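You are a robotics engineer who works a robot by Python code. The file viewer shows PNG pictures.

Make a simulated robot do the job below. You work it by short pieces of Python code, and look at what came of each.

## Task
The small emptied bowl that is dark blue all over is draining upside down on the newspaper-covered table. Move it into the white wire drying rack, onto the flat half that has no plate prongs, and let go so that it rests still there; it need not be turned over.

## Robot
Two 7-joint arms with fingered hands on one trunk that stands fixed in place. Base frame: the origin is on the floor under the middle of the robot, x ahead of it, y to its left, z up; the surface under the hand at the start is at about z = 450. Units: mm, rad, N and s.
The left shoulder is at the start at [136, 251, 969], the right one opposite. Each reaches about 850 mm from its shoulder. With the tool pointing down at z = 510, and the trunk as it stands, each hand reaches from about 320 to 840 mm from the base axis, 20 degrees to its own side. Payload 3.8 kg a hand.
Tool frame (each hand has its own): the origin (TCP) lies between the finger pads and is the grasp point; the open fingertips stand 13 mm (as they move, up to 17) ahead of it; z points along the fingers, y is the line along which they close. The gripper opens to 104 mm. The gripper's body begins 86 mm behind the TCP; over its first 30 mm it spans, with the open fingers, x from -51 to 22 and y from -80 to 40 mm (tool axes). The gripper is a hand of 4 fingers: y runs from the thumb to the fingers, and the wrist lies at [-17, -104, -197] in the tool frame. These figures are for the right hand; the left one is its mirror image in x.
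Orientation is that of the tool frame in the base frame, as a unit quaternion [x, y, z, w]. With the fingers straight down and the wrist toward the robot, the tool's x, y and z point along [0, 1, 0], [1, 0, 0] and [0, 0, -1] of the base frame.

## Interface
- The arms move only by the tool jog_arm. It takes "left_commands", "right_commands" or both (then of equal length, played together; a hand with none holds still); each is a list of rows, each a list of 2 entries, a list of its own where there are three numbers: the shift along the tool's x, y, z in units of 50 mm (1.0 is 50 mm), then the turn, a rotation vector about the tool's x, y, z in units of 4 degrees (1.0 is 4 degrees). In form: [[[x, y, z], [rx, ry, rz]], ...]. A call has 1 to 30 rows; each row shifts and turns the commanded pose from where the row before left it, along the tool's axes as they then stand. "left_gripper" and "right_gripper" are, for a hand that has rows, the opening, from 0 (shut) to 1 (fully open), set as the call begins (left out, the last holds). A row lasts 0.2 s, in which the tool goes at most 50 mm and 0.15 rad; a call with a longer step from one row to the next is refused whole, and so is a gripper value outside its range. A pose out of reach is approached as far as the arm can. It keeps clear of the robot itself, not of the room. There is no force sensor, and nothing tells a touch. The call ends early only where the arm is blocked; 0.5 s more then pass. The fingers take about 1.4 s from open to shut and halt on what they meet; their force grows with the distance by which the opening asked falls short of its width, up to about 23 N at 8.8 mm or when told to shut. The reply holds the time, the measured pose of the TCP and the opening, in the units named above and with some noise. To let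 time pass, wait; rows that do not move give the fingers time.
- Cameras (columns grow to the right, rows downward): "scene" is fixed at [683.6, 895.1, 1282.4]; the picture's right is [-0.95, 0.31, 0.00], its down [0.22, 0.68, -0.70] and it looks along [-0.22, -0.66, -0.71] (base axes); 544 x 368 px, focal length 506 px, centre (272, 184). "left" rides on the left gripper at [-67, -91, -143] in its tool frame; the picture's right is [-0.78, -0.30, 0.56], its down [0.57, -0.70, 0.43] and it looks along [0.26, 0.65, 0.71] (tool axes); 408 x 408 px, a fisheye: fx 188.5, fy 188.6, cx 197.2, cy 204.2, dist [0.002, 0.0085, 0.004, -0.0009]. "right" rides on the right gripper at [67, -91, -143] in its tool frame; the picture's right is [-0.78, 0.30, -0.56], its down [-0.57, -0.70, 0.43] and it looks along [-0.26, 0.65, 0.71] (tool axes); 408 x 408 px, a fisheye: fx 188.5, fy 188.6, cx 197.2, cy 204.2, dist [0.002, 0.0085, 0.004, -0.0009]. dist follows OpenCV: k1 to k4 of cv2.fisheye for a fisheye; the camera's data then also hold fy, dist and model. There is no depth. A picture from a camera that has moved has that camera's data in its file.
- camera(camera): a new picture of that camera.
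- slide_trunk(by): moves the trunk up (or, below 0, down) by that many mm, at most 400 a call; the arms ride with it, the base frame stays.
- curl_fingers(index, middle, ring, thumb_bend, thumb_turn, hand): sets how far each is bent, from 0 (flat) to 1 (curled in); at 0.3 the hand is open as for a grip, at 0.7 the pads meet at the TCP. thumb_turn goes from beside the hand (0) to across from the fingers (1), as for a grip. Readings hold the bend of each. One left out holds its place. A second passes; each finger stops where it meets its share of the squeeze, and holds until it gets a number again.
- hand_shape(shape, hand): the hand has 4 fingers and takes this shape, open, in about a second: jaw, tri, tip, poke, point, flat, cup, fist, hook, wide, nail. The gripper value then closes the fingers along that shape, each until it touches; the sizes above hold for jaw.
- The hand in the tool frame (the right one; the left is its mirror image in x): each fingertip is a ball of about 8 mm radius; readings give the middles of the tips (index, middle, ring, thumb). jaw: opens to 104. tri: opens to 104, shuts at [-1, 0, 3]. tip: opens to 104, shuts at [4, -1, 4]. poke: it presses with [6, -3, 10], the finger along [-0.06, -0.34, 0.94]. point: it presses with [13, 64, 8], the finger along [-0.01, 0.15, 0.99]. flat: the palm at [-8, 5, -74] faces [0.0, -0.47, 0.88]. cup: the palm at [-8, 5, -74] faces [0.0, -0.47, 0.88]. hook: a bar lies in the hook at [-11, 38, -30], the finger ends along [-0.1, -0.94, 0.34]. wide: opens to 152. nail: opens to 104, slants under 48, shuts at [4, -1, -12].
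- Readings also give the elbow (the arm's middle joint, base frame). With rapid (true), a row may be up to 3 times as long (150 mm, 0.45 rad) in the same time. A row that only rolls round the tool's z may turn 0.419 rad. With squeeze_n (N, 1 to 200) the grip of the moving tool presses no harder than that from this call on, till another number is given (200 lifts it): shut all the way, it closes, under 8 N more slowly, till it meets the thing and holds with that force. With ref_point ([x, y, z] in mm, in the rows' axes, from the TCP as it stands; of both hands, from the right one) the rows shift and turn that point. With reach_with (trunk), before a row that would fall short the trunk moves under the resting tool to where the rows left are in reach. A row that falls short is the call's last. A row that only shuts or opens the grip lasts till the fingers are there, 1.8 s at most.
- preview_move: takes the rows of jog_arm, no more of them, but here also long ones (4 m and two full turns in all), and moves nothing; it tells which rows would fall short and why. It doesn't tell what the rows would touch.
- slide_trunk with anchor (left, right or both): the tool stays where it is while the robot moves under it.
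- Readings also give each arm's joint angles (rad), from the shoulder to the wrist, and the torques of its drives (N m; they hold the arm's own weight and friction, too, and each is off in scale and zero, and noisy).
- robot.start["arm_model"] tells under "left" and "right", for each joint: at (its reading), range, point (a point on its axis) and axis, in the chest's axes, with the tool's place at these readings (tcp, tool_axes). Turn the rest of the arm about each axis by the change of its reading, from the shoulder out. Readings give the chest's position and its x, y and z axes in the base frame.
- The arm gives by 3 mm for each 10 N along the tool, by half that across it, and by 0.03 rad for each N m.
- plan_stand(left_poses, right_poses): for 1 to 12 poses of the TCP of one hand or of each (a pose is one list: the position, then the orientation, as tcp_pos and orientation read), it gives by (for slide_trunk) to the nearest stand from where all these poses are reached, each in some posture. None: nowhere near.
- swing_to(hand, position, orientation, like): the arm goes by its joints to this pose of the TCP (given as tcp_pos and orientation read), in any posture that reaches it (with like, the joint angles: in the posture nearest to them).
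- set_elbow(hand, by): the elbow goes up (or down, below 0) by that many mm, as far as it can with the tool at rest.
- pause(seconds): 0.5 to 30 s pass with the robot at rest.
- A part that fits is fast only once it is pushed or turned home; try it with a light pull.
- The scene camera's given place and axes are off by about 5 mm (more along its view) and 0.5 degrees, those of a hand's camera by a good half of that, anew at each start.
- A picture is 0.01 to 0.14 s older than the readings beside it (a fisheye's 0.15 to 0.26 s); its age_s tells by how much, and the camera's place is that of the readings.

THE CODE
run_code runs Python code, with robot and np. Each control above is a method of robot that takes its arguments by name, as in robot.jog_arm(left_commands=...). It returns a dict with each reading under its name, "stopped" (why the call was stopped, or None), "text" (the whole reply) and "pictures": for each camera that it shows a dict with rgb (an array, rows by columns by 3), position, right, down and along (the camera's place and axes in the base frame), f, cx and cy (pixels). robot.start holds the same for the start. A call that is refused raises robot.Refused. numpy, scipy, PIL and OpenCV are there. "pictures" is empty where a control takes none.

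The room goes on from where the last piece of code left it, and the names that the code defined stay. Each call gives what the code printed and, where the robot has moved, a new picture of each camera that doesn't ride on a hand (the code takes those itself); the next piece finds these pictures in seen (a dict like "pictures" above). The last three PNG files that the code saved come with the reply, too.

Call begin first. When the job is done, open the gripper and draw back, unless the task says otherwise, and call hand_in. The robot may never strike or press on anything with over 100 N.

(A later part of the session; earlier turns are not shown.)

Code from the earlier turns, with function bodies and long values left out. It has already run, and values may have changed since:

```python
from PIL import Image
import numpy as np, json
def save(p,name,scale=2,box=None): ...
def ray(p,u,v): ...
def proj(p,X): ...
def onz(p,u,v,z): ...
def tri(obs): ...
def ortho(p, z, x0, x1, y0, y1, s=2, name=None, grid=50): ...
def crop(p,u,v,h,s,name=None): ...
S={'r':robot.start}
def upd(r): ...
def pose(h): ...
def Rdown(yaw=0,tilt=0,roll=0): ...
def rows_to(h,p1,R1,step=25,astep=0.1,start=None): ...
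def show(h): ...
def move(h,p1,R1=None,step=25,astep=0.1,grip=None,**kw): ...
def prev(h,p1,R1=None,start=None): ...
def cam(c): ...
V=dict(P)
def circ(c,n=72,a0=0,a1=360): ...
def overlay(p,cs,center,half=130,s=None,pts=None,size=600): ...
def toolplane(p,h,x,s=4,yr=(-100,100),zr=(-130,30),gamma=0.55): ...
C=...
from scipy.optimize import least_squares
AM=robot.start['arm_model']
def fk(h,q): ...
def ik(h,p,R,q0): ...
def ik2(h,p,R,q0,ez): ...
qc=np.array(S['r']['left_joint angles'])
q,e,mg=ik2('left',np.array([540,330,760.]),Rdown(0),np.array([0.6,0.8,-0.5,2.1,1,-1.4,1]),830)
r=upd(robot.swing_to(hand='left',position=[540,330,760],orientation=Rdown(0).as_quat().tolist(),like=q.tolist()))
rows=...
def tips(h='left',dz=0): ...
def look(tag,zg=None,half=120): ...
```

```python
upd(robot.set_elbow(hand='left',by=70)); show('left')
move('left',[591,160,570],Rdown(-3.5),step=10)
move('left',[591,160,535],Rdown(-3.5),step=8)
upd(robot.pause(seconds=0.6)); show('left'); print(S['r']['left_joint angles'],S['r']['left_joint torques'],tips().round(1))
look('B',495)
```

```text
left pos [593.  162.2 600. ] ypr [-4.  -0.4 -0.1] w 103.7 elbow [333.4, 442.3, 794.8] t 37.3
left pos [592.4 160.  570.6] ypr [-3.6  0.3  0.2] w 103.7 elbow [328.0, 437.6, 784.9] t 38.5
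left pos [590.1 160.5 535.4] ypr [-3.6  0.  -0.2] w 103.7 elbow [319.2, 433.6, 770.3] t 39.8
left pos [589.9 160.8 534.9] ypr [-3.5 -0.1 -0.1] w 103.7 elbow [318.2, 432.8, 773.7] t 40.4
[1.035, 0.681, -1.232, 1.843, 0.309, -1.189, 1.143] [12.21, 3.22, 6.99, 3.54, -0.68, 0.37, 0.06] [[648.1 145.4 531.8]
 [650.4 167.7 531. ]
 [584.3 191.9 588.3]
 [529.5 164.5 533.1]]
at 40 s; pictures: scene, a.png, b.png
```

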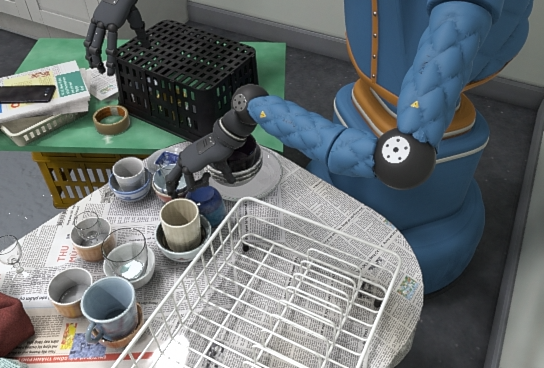

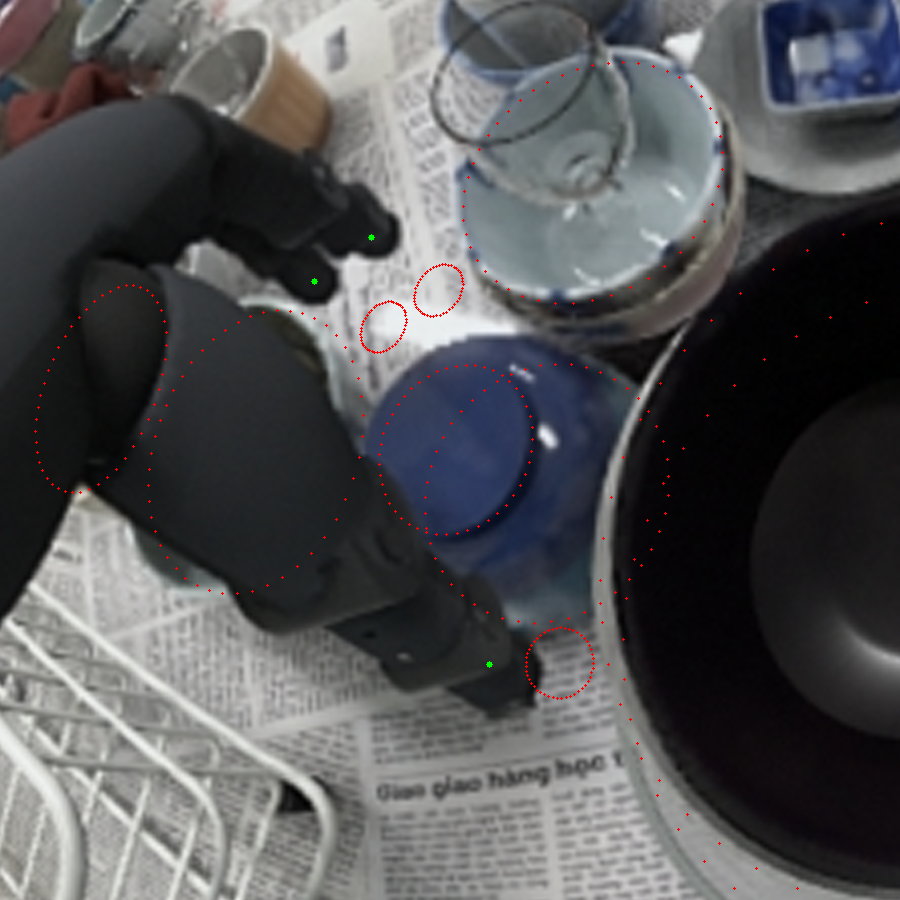

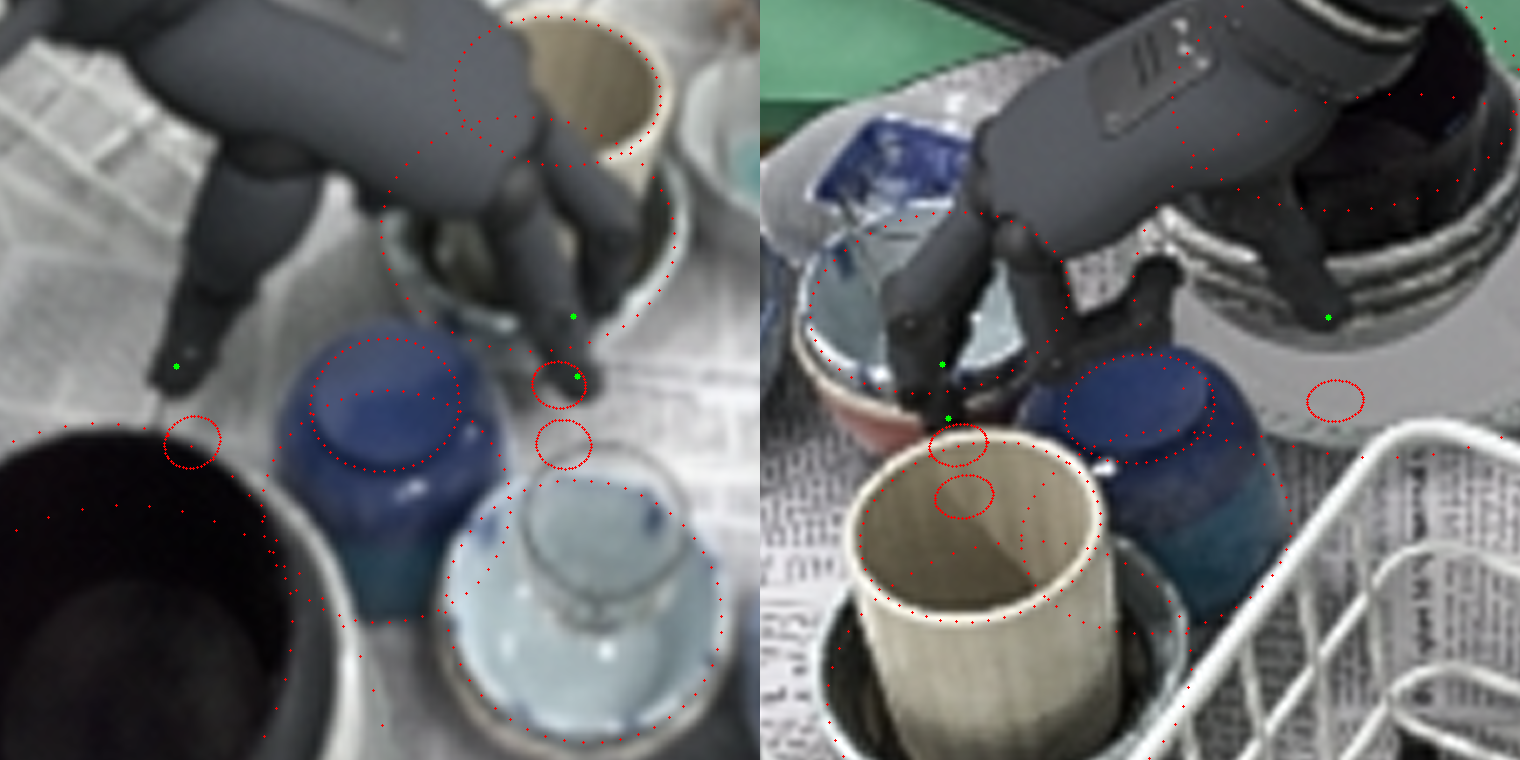

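```python
move('left',[592,160.5,502],Rdown(-3.5),step=5)
upd(robot.pause(seconds=0.6)); show('left'); print(S['r']['left_joint torques'],tips().round(1))
look('C',480)
```

```text
left pos [593.4 159.2 499.9] ypr [-3.1  0.1 -0.1] w 103.7 elbow [314.8, 423.6, 756.0] t 42.2
left pos [593.3 159.1 500.1] ypr [-3.1  0.1 -0.1] w 103.7 elbow [314.8, 423.6, 756.0] t 42.8
[12.53, 3.07, 6.62, 3.75, -0.65, 0.4, 0.05] [[651.6 144.1 496.8]
 [653.8 166.5 496. ]
 [587.6 190.1 553.6]
 [532.9 162.3 498.5]]
at 43 s; pictures: scene, a.png, b.png
```

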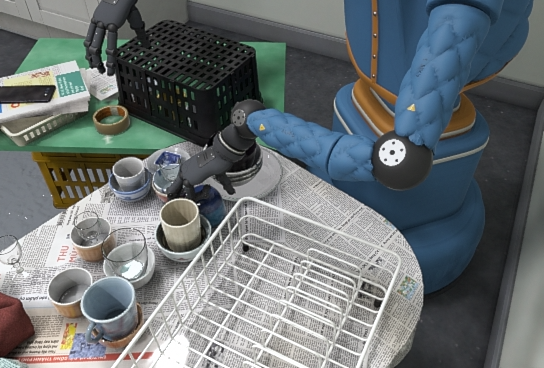

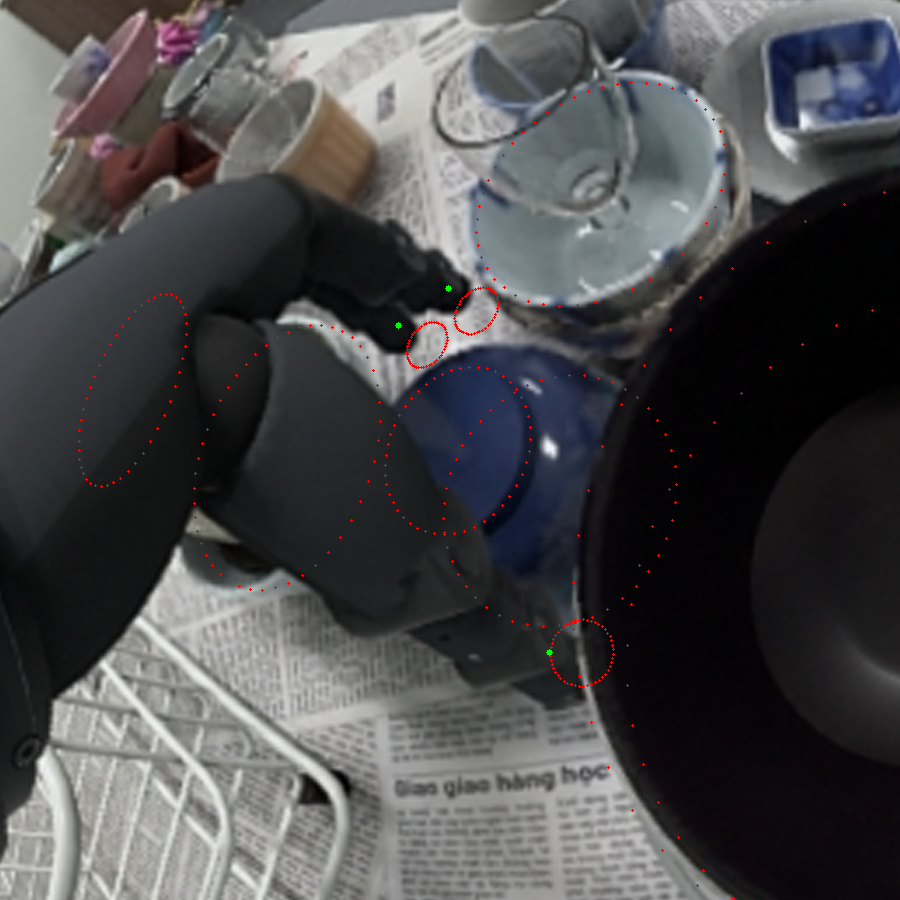

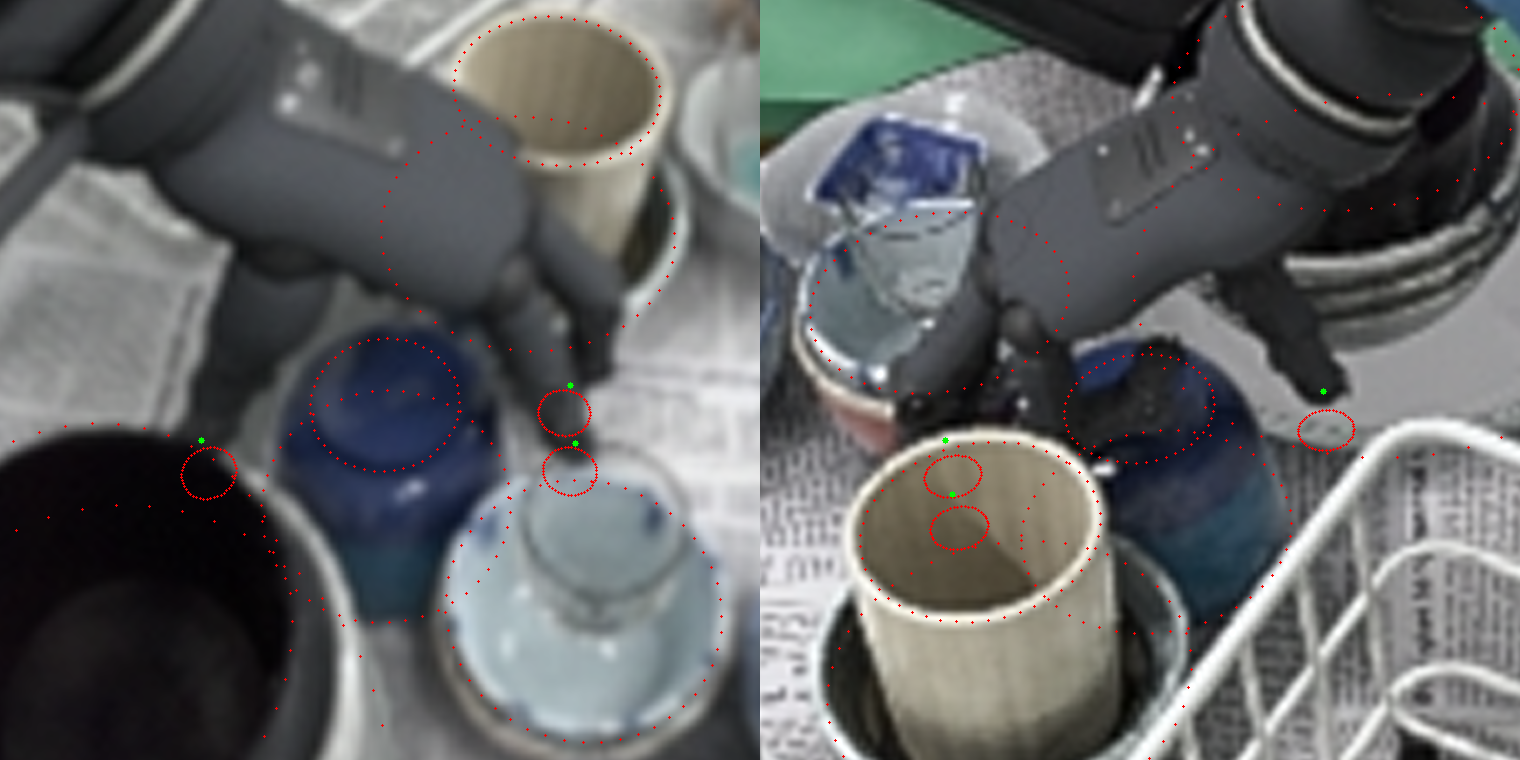

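```python
move('left',[593,161,482],Rdown(-3.2),step=4)
upd(robot.pause(seconds=0.6)); show('left'); print(S['r']['left_joint torques'],tips().round(1),S['r']['left_fingertips'])
look('D')
```

```text
left pos [590.9 161.6 483. ] ypr [-3.1  0.1  0.1] w 103.7 elbow [316.2, 419.5, 754.0] t 44.1
left pos [590.9 161.3 483.2] ypr [-3.1  0.1 -0.1] w 103.7 elbow [316.2, 419.5, 754.0] t 44.7
[12.24, 2.51, 6.85, 3.52, -0.66, 0.37, 0.05] [[649.2 146.3 479.9]
 [651.4 168.7 479.1]
 [585.2 192.3 536.7]
 [530.5 164.5 481.6]] [[-11.8, 59.0, 3.2], [10.6, 60.0, 4.0], [30.6, -7.4, -53.5], [0.0, -60.5, 1.7]]
at 45 s; pictures: scene, a.png, b.png
```

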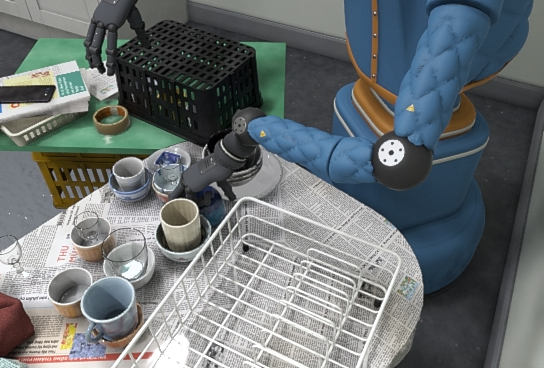

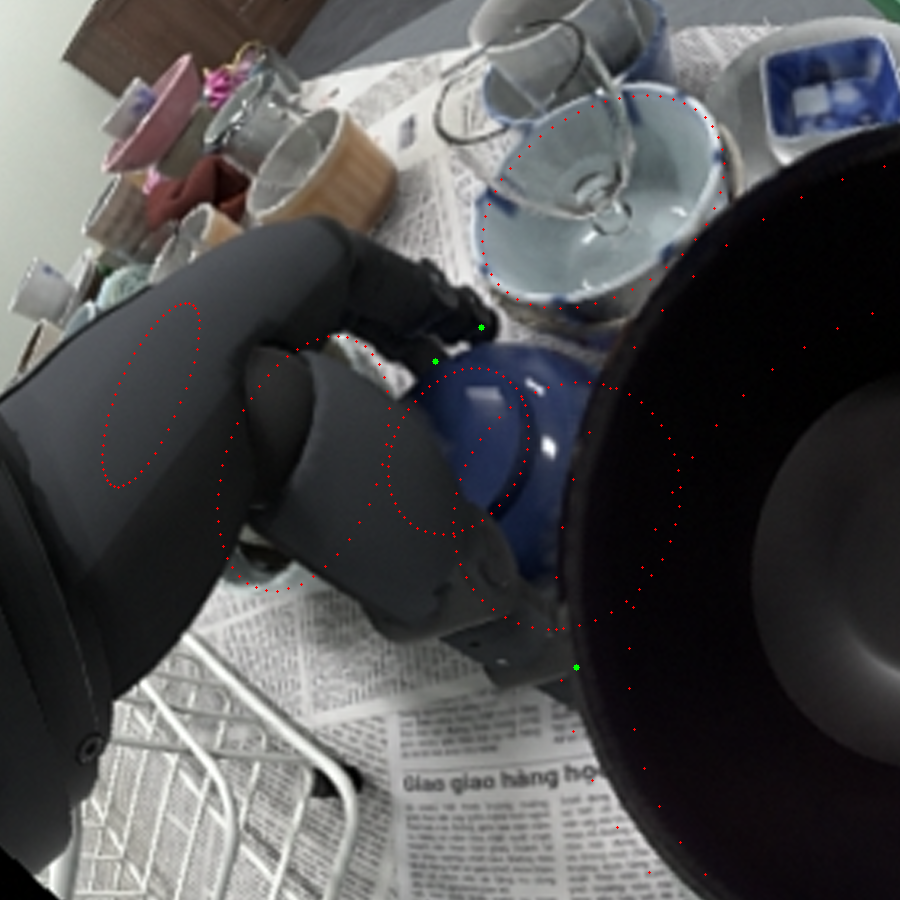

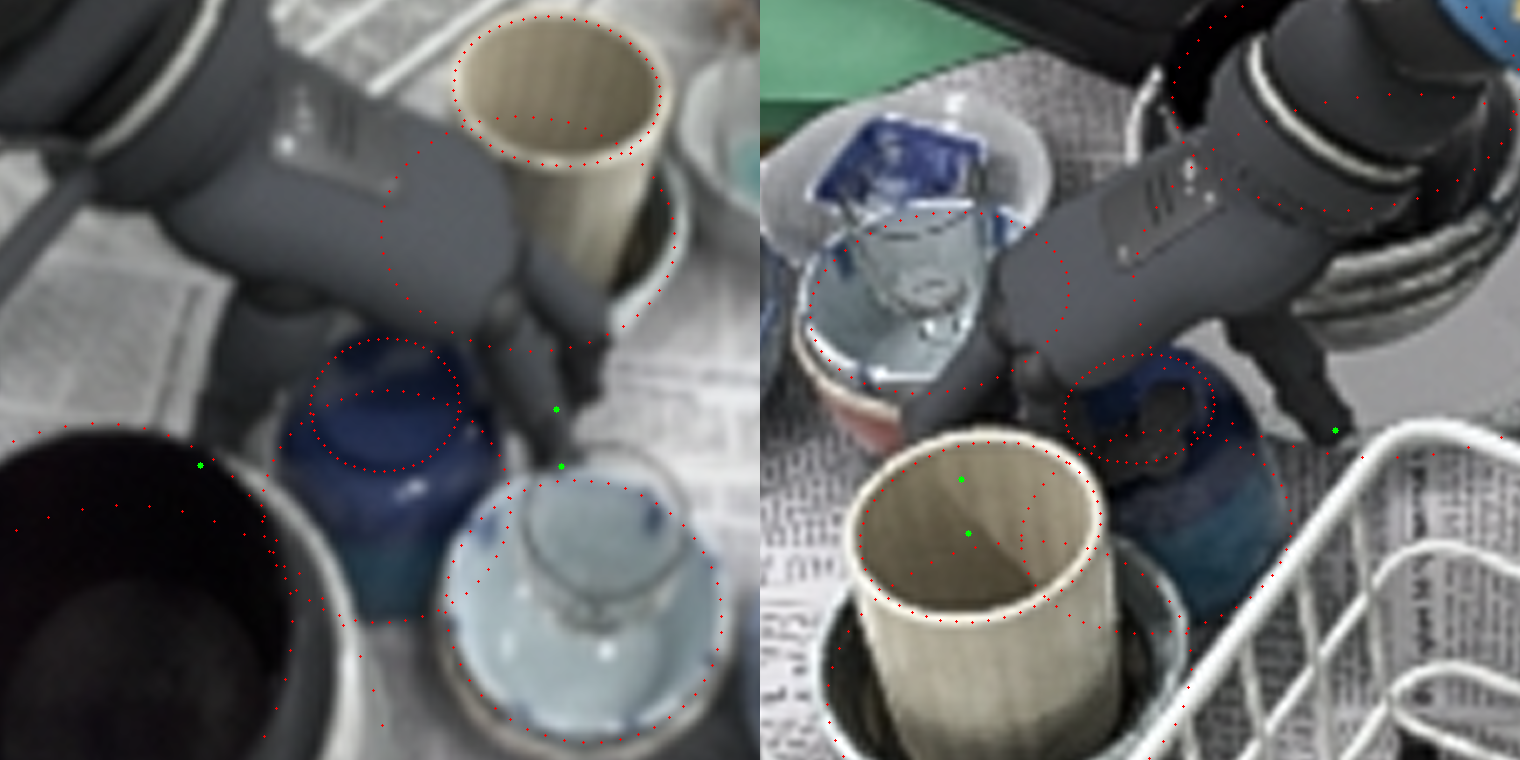

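```python
move('left',[592.5,161,480],None,step=2)
Z=[[0,0,0],[0,0,0]]
r=upd(robot.jog_arm(left_commands=[Z]*8,left_gripper=0.0,squeeze_n=14))
upd(robot.pause(seconds=0.6)); show('left'); print(S['r']['left_joint torques'],tips().round(1),S['r']['left_fingertips'],S['r']['left_bend'])
look('E')
```

```text
left pos [593.4 159.8 481.1] ypr [-3.1  0.1 -0.1] w 103.7 elbow [313.5, 416.8, 754.8] t 45.4
left pos [593.5 159.7 481.3] ypr [-3.1 -0.1 -0.1] w 82.1 elbow [313.6, 420.5, 752.3] t 48.6
[11.67, 2.6, 6.38, 3.43, -0.53, 0.26, 0.04] [[636.1 146.9 477.6]
 [637.7 167.9 477.5]
 [589.6 189.5 546.1]
 [543.8 161.9 477.8]] [[-10.5, 43.2, 3.8], [10.6, 43.7, 3.8], [29.5, -5.4, -64.8], [-0.5, -49.7, 3.4]] [0.42, 0.43, 1.0, 0.35, 0.99]
at 49 s; pictures: scene, a.png, b.png
```

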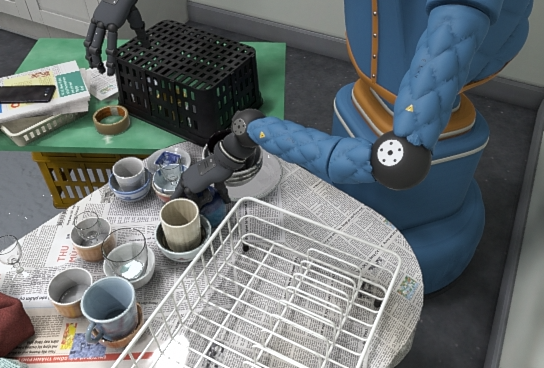

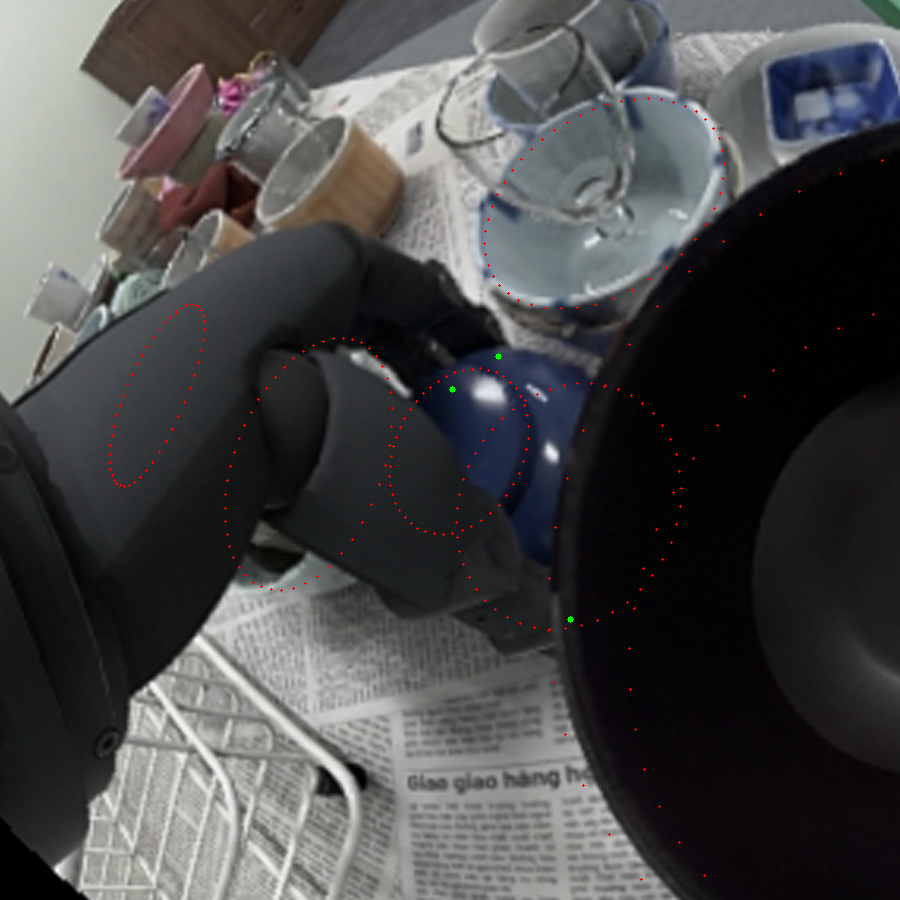

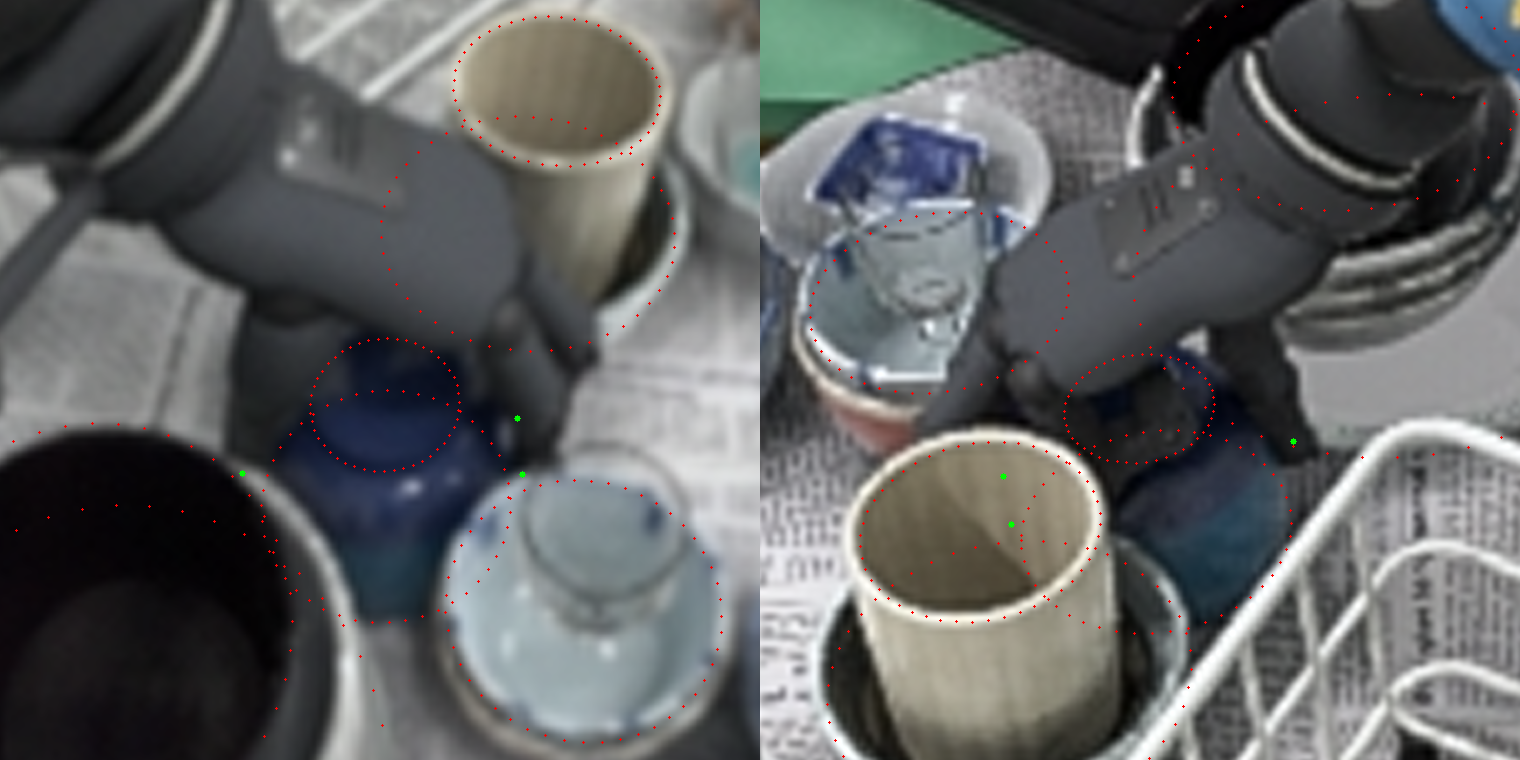

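```python
G0=pose('left'); 
move('left',G0[0]+[-0.5,0.5,19],None,step=3)
upd(robot.pause(seconds=1)); show('left'); print(S['r']['left_joint torques'],S['r']['left_fingertips'])
def heldC():
    t,R=pose('left'); out={}
    for n,c in (('foot',[591.5,160,508,23.5]),('rim',[591.5,160,450,44])):
        out[n]=list(R.apply(G0[1].inv().apply(np.array(c[:3])-G0[0]))+t)+[c[3]]
    return out
C.update(heldC()); look('F')
```

```text
left pos [592.4 163.5 499. ] ypr [-3.1  0.  -0. ] w 79.2 elbow [314.7, 421.6, 760.0] t 50.4
left pos [592.6 163.6 499.2] ypr [-3.1  0.  -0. ] w 78.3 elbow [314.7, 421.6, 760.0] t 51.5
[12.72, 2.25, 7.19, 4.2, -0.59, 0.51, 0.05] [[-11.0, 42.4, 4.1], [11.1, 42.8, 3.7], [30.7, -3.4, -64.0], [0.1, -48.9, 3.7]]
at 52 s; pictures: scene, a.png, b.png
```

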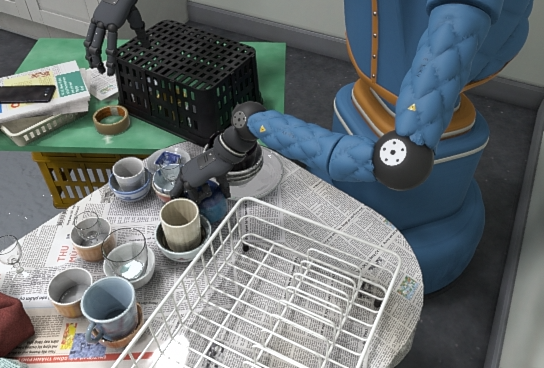

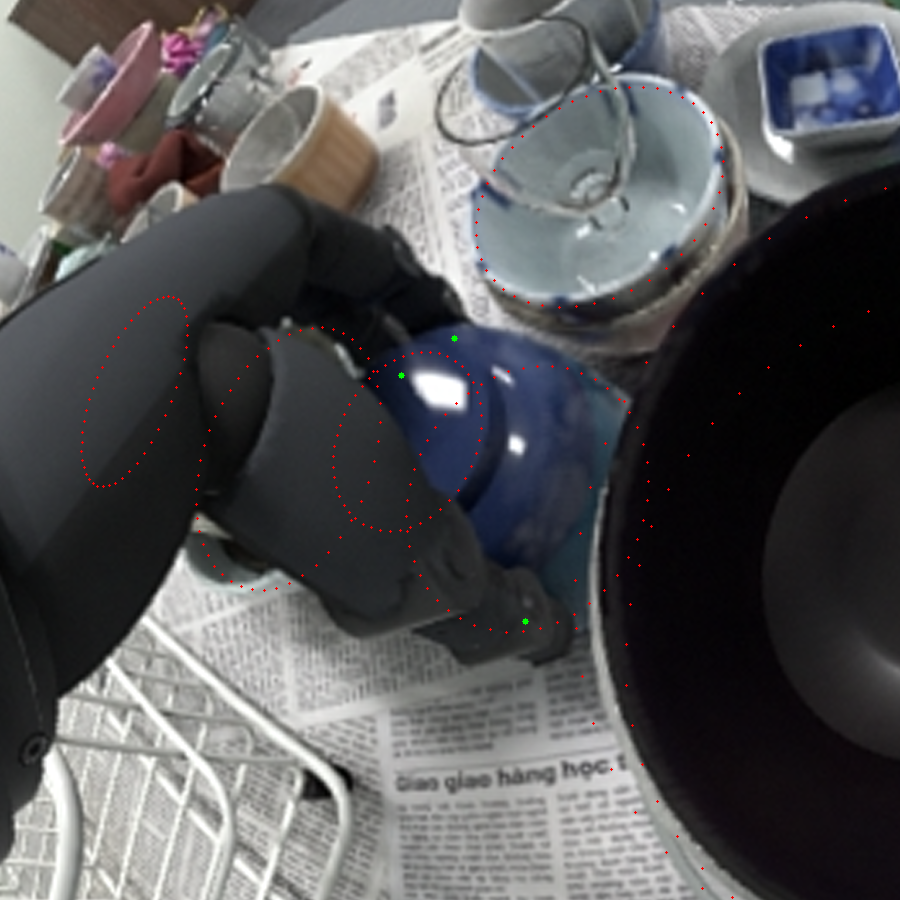

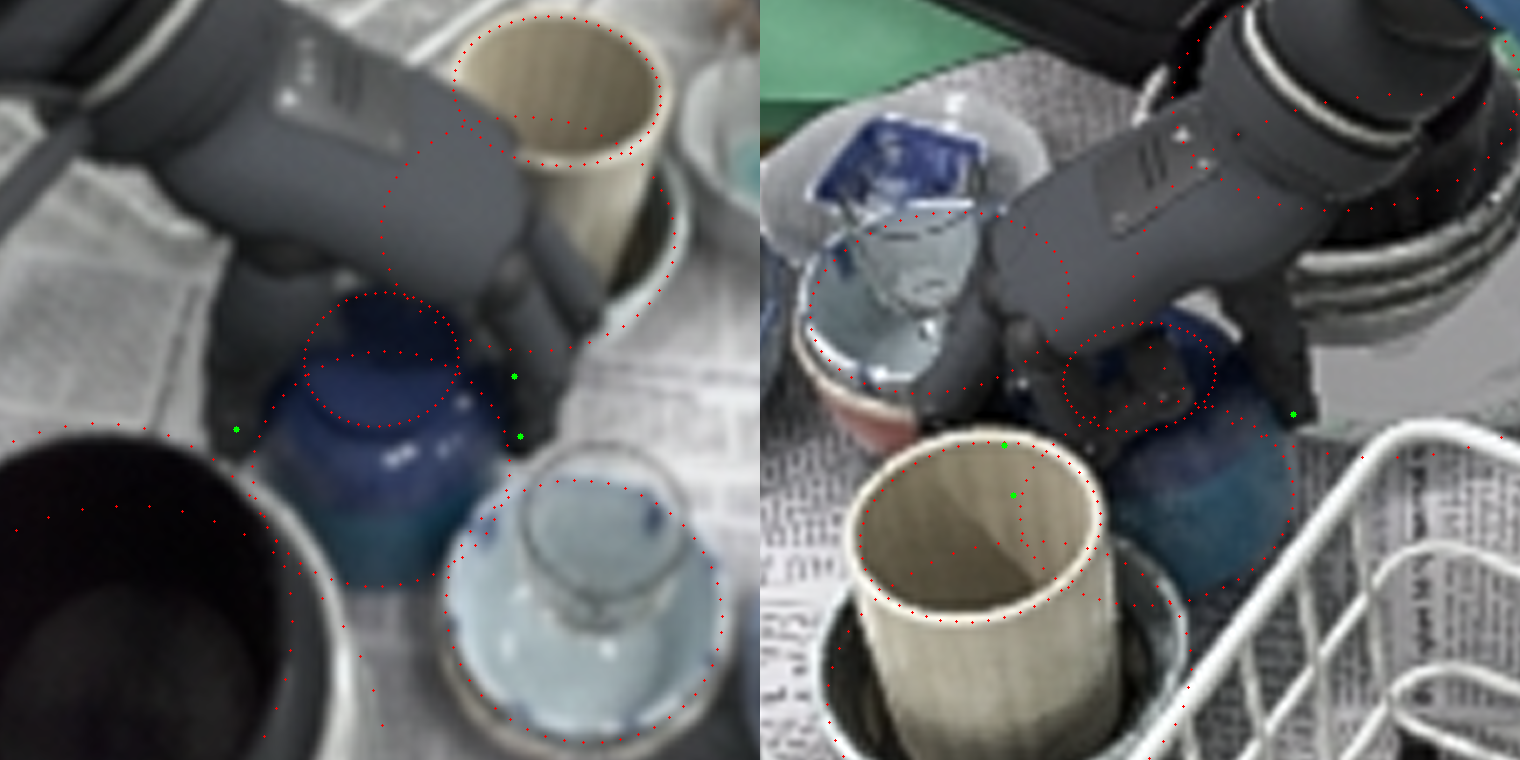

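```python
upd(robot.pause(seconds=1.5)); show('left'); print(S['r']['left_fingertips'])
V['sF2']=cam('scene');V['rF2']=cam('right');V['lF2']=cam('left')
def big(p,box,s): return np.array(Image.fromarray(p['rgb']).crop(box).resize(((box[2]-box[0])*s,(box[3]-box[1])*s),Image.BICUBIC))
def diff(a,b,box,s):
    A=big(a,box,s);B=big(b,box,s);D=np.clip(128+2*(B.astype(int)-A),0,255).astype(np.uint8);return np.hstack([A,B,D])
Image.fromarray(diff(V['sE'],V['sF2'],(145,120,295,270),4)).save('a.png')
Image.fromarray(diff(V['rE'],V['rF2'],(0,110,130,290),4)).save('b.png')
Image.fromarray(np.hstack([big(V[n],(150,170,400,400),3) for n in ['lE','lF2']])).save('c.png')
```

```text
left pos [592.5 163.5 499.2] ypr [-3.1  0.  -0. ] w 78.2 elbow [314.7, 421.6, 760.0] t 53.0
[[-11.0, 42.4, 4.1], [11.1, 42.8, 3.7], [30.7, -3.4, -64.0], [0.1, -48.9, 3.7]]
at 53 s; pictures: scene, a.png, b.png, c.png
```

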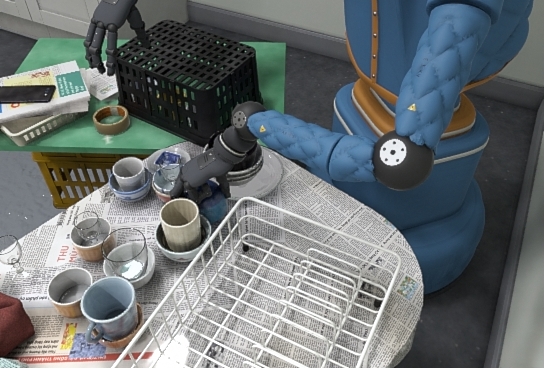

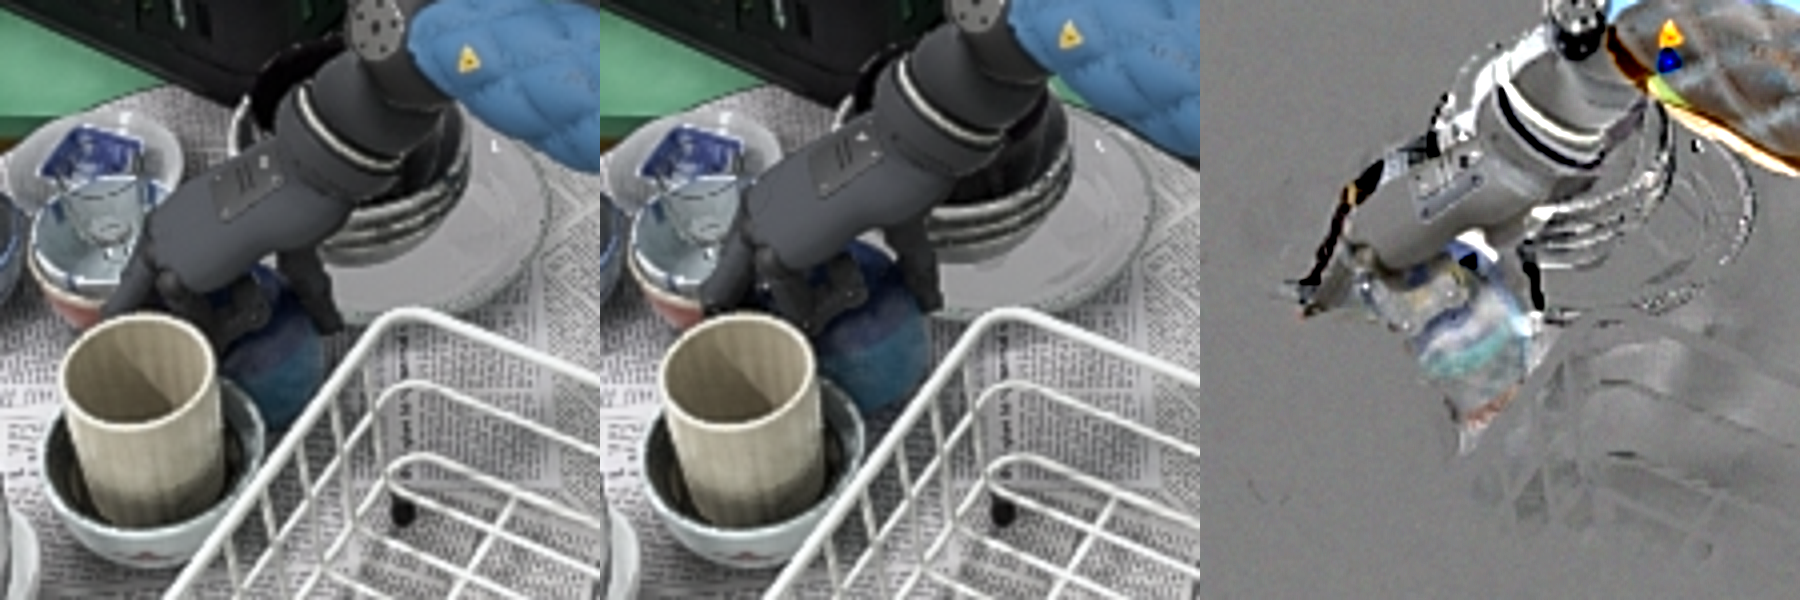

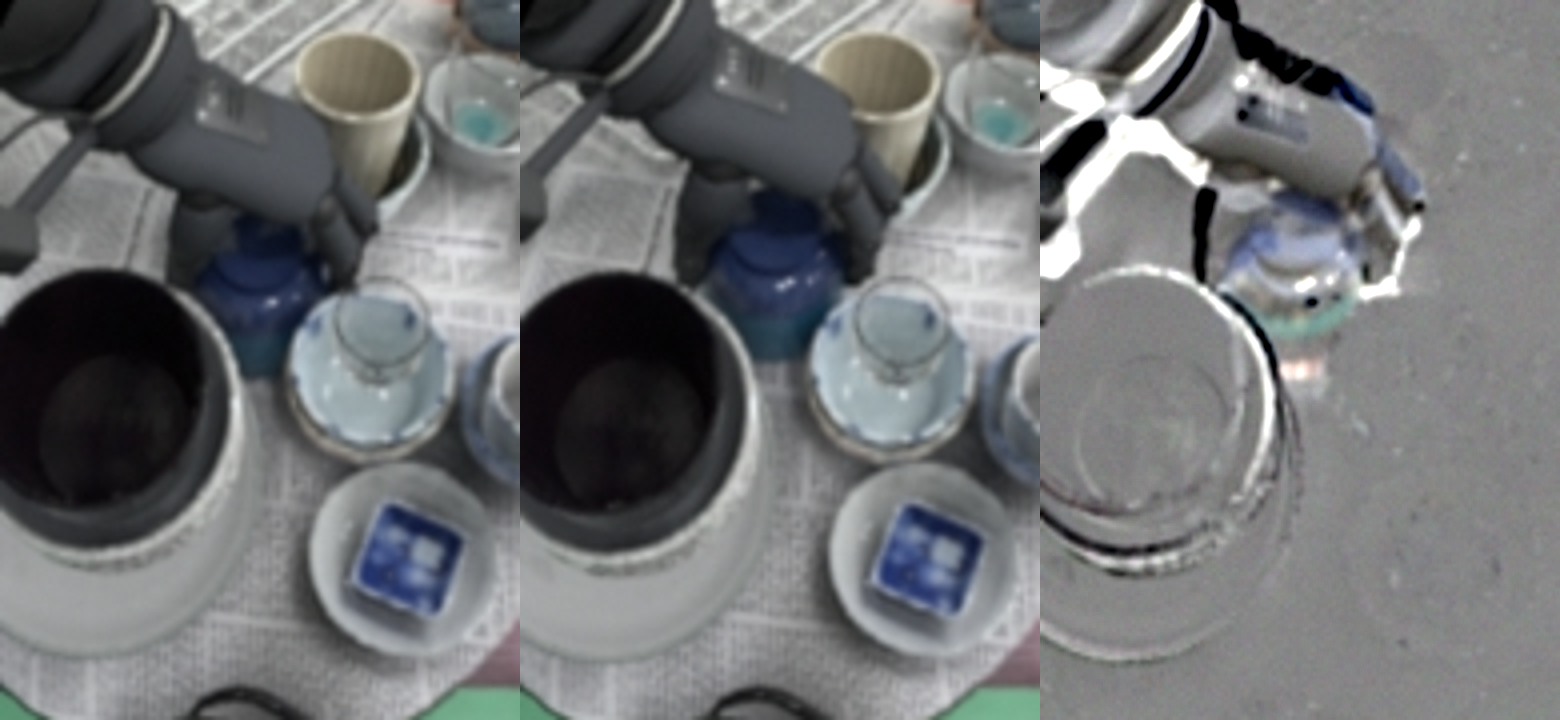

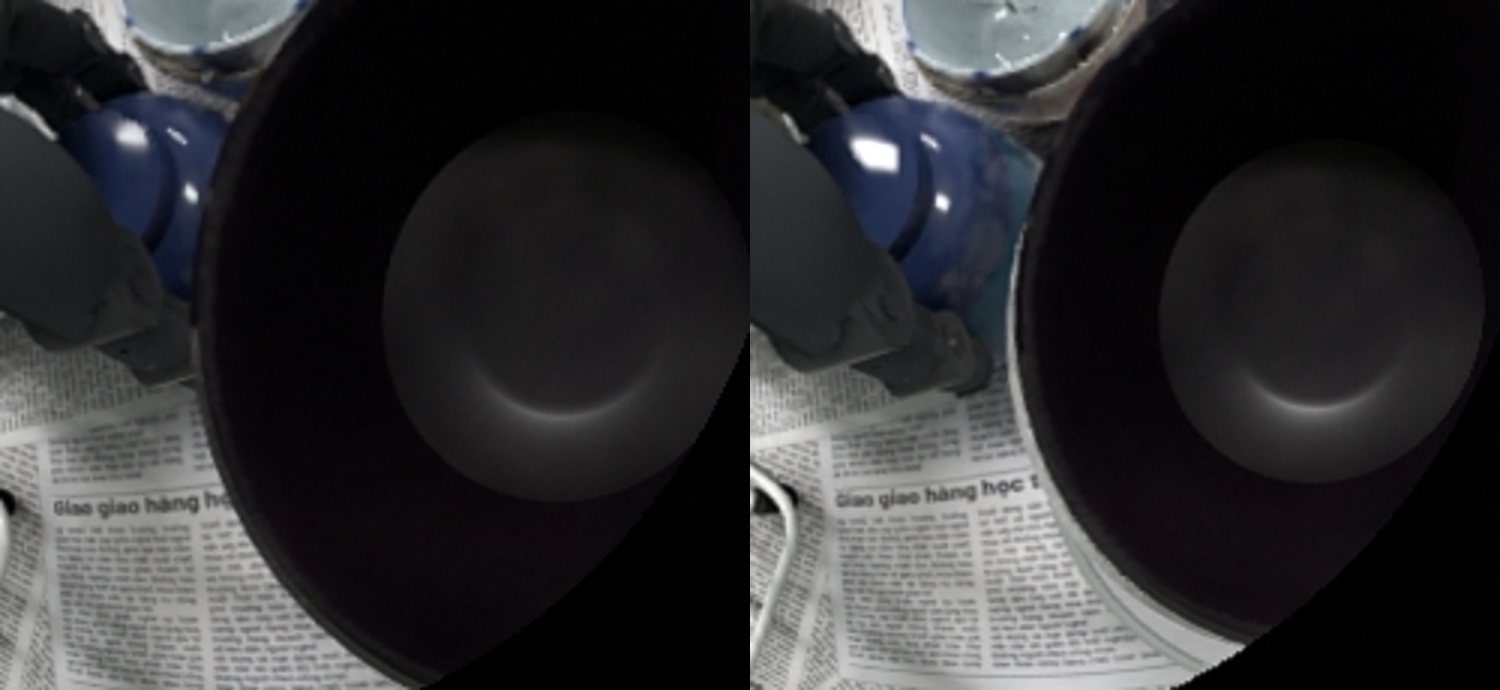

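```python
upd(robot.jog_arm(left_commands=[Z]*3,left_gripper=0.0,squeeze_n=20)); show('left')
move('left',[591.5,163.5,510],None,step=2.5)
C.update(heldC()); upd(robot.pause(seconds=0.6)); show('left'); print(S['r']['left_fingertips']); look('G')
Image.fromarray(diff(V['sF2'],V['sG'],(145,120,295,270),4)).save('c.png')
```

```text
left pos [592.3 163.3 499.3] ypr [-3.1  0.1 -0.1] w 76.3 elbow [314.7, 421.6, 760.0] t 53.9
left pos [592.3 163.3 509.1] ypr [-3.1  0.1 -0.1] w 76.3 elbow [319.1, 424.2, 764.1] t 55.2
left pos [592.6 163.2 509.1] ypr [-3.1  0.1 -0.1] w 76.3 elbow [319.1, 424.2, 764.1] t 55.8
[[-11.5, 40.6, 3.9], [11.6, 41.1, 4.3], [30.7, -3.4, -64.0], [-0.6, -48.6, 3.7]]
at 56 s; pictures: scene, a.png, b.png, c.png
```

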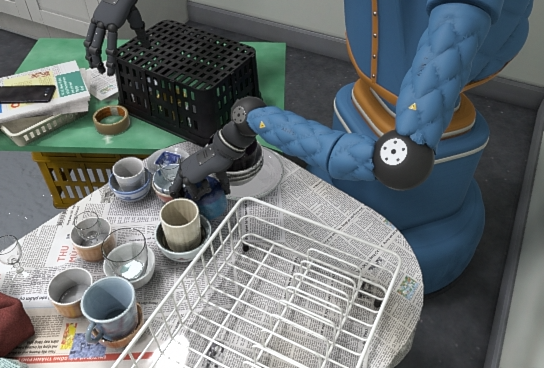

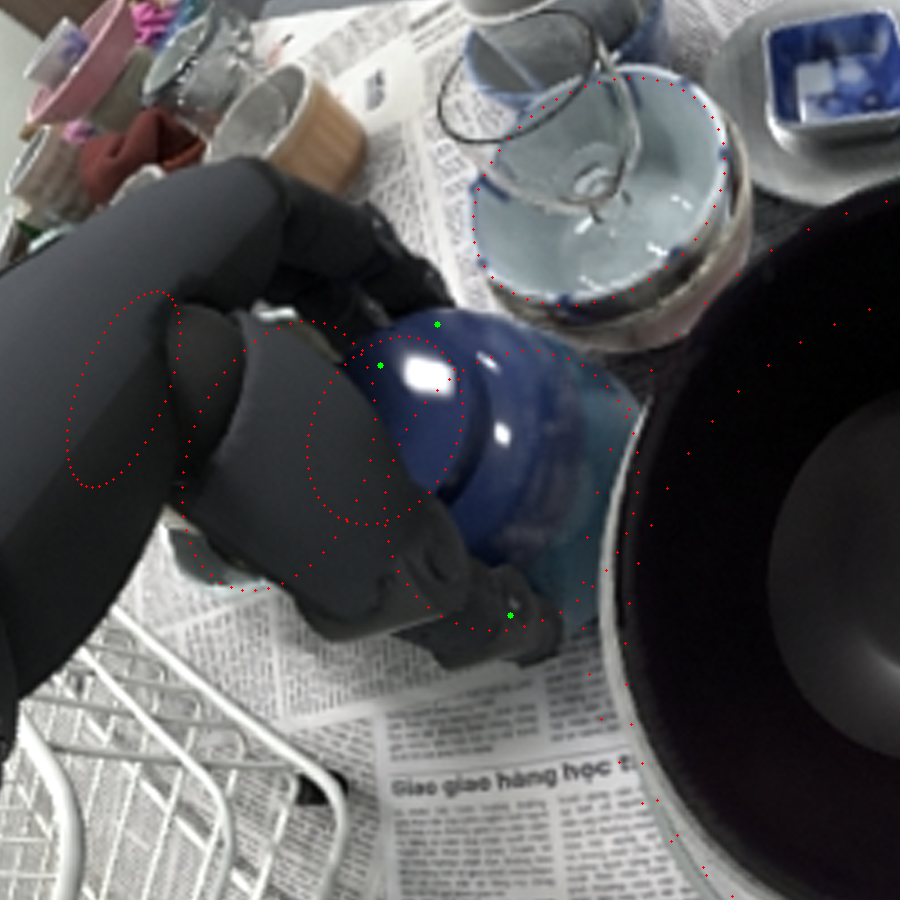

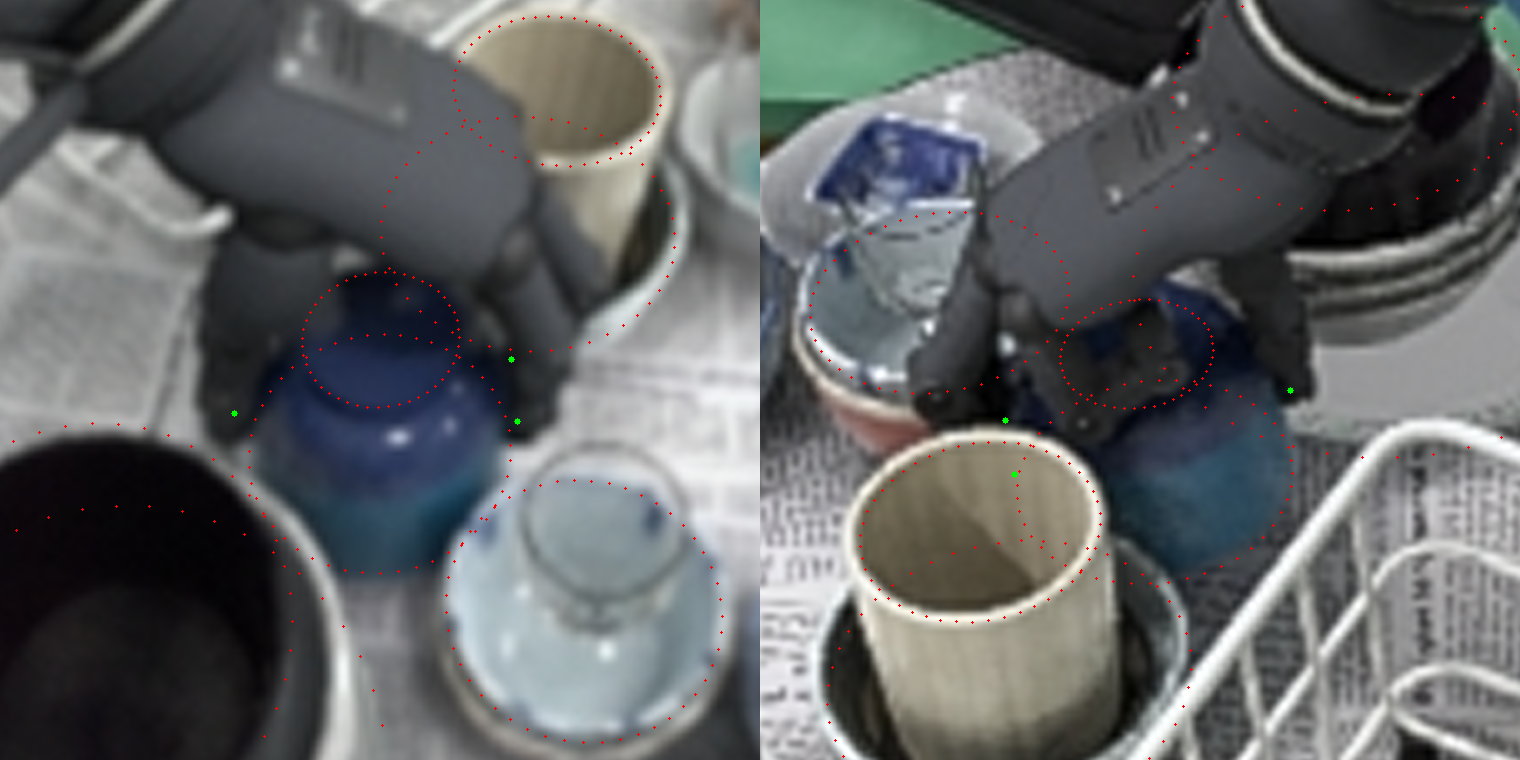

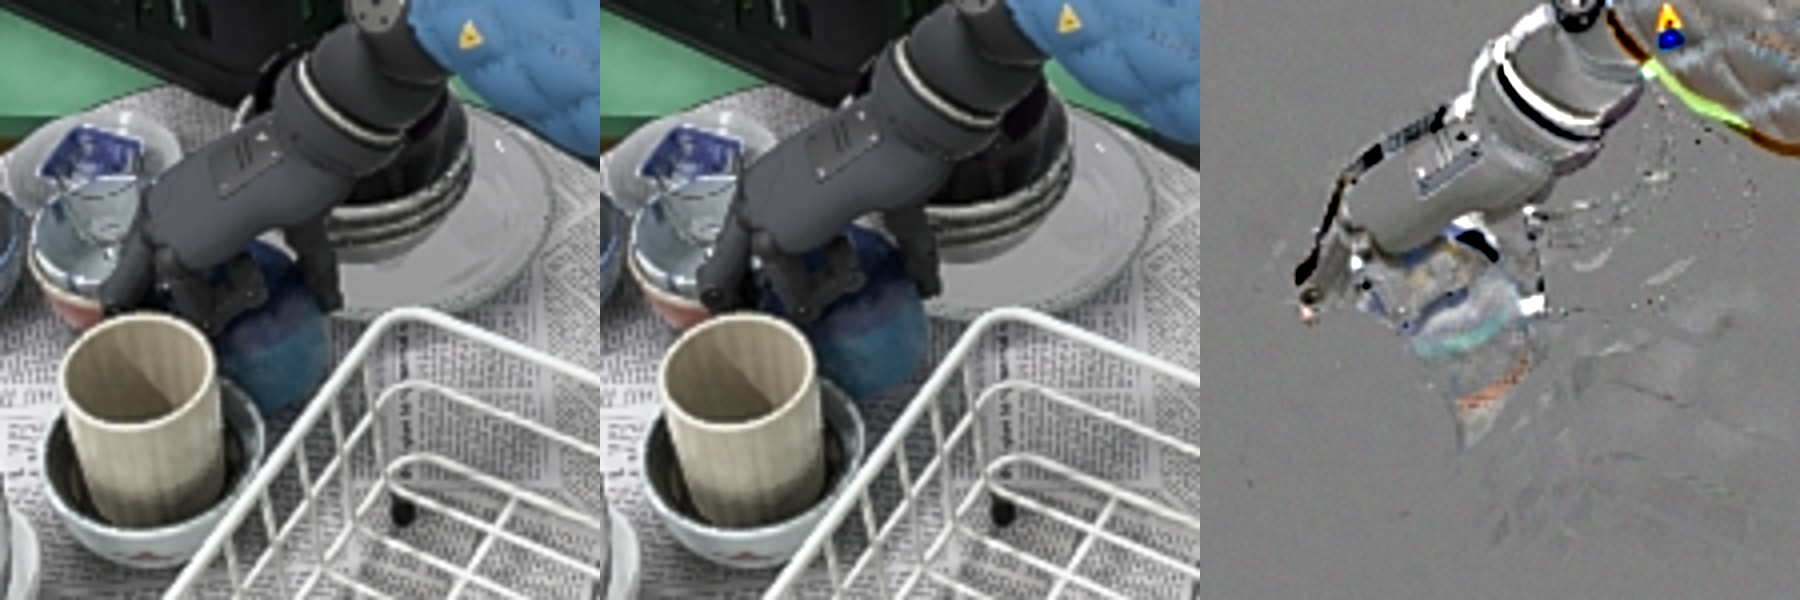

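```python
move('left',[586.5,164.5,514],None,step=2)
move('left',[585.5,165,550],None,step=4)
C.update(heldC()); upd(robot.pause(seconds=0.6)); show('left'); print(S['r']['left_fingertips']); look('H')
Image.fromarray(diff(V['sG'],V['sH'],(145,120,295,270),4)).save('c.png')
```

```text
left pos [585.6 163.  515.4] ypr [-3.1  0.  -0.2] w 76.3 elbow [311.1, 428.9, 766.7] t 57.1
left pos [584.6 166.  548.5] ypr [-3.1  0.1 -0.1] w 76.3 elbow [320.5, 440.0, 779.4] t 59.1
left pos [584.7 166.  548.4] ypr [-3.1  0.1 -0.1] w 76.3 elbow [320.5, 440.0, 779.4] t 59.7
[[-11.5, 40.6, 3.9], [11.6, 41.1, 4.3], [30.7, -3.4, -64.0], [-0.6, -48.6, 3.7]]
at 60 s; pictures: scene, a.png, b.png, c.png
```

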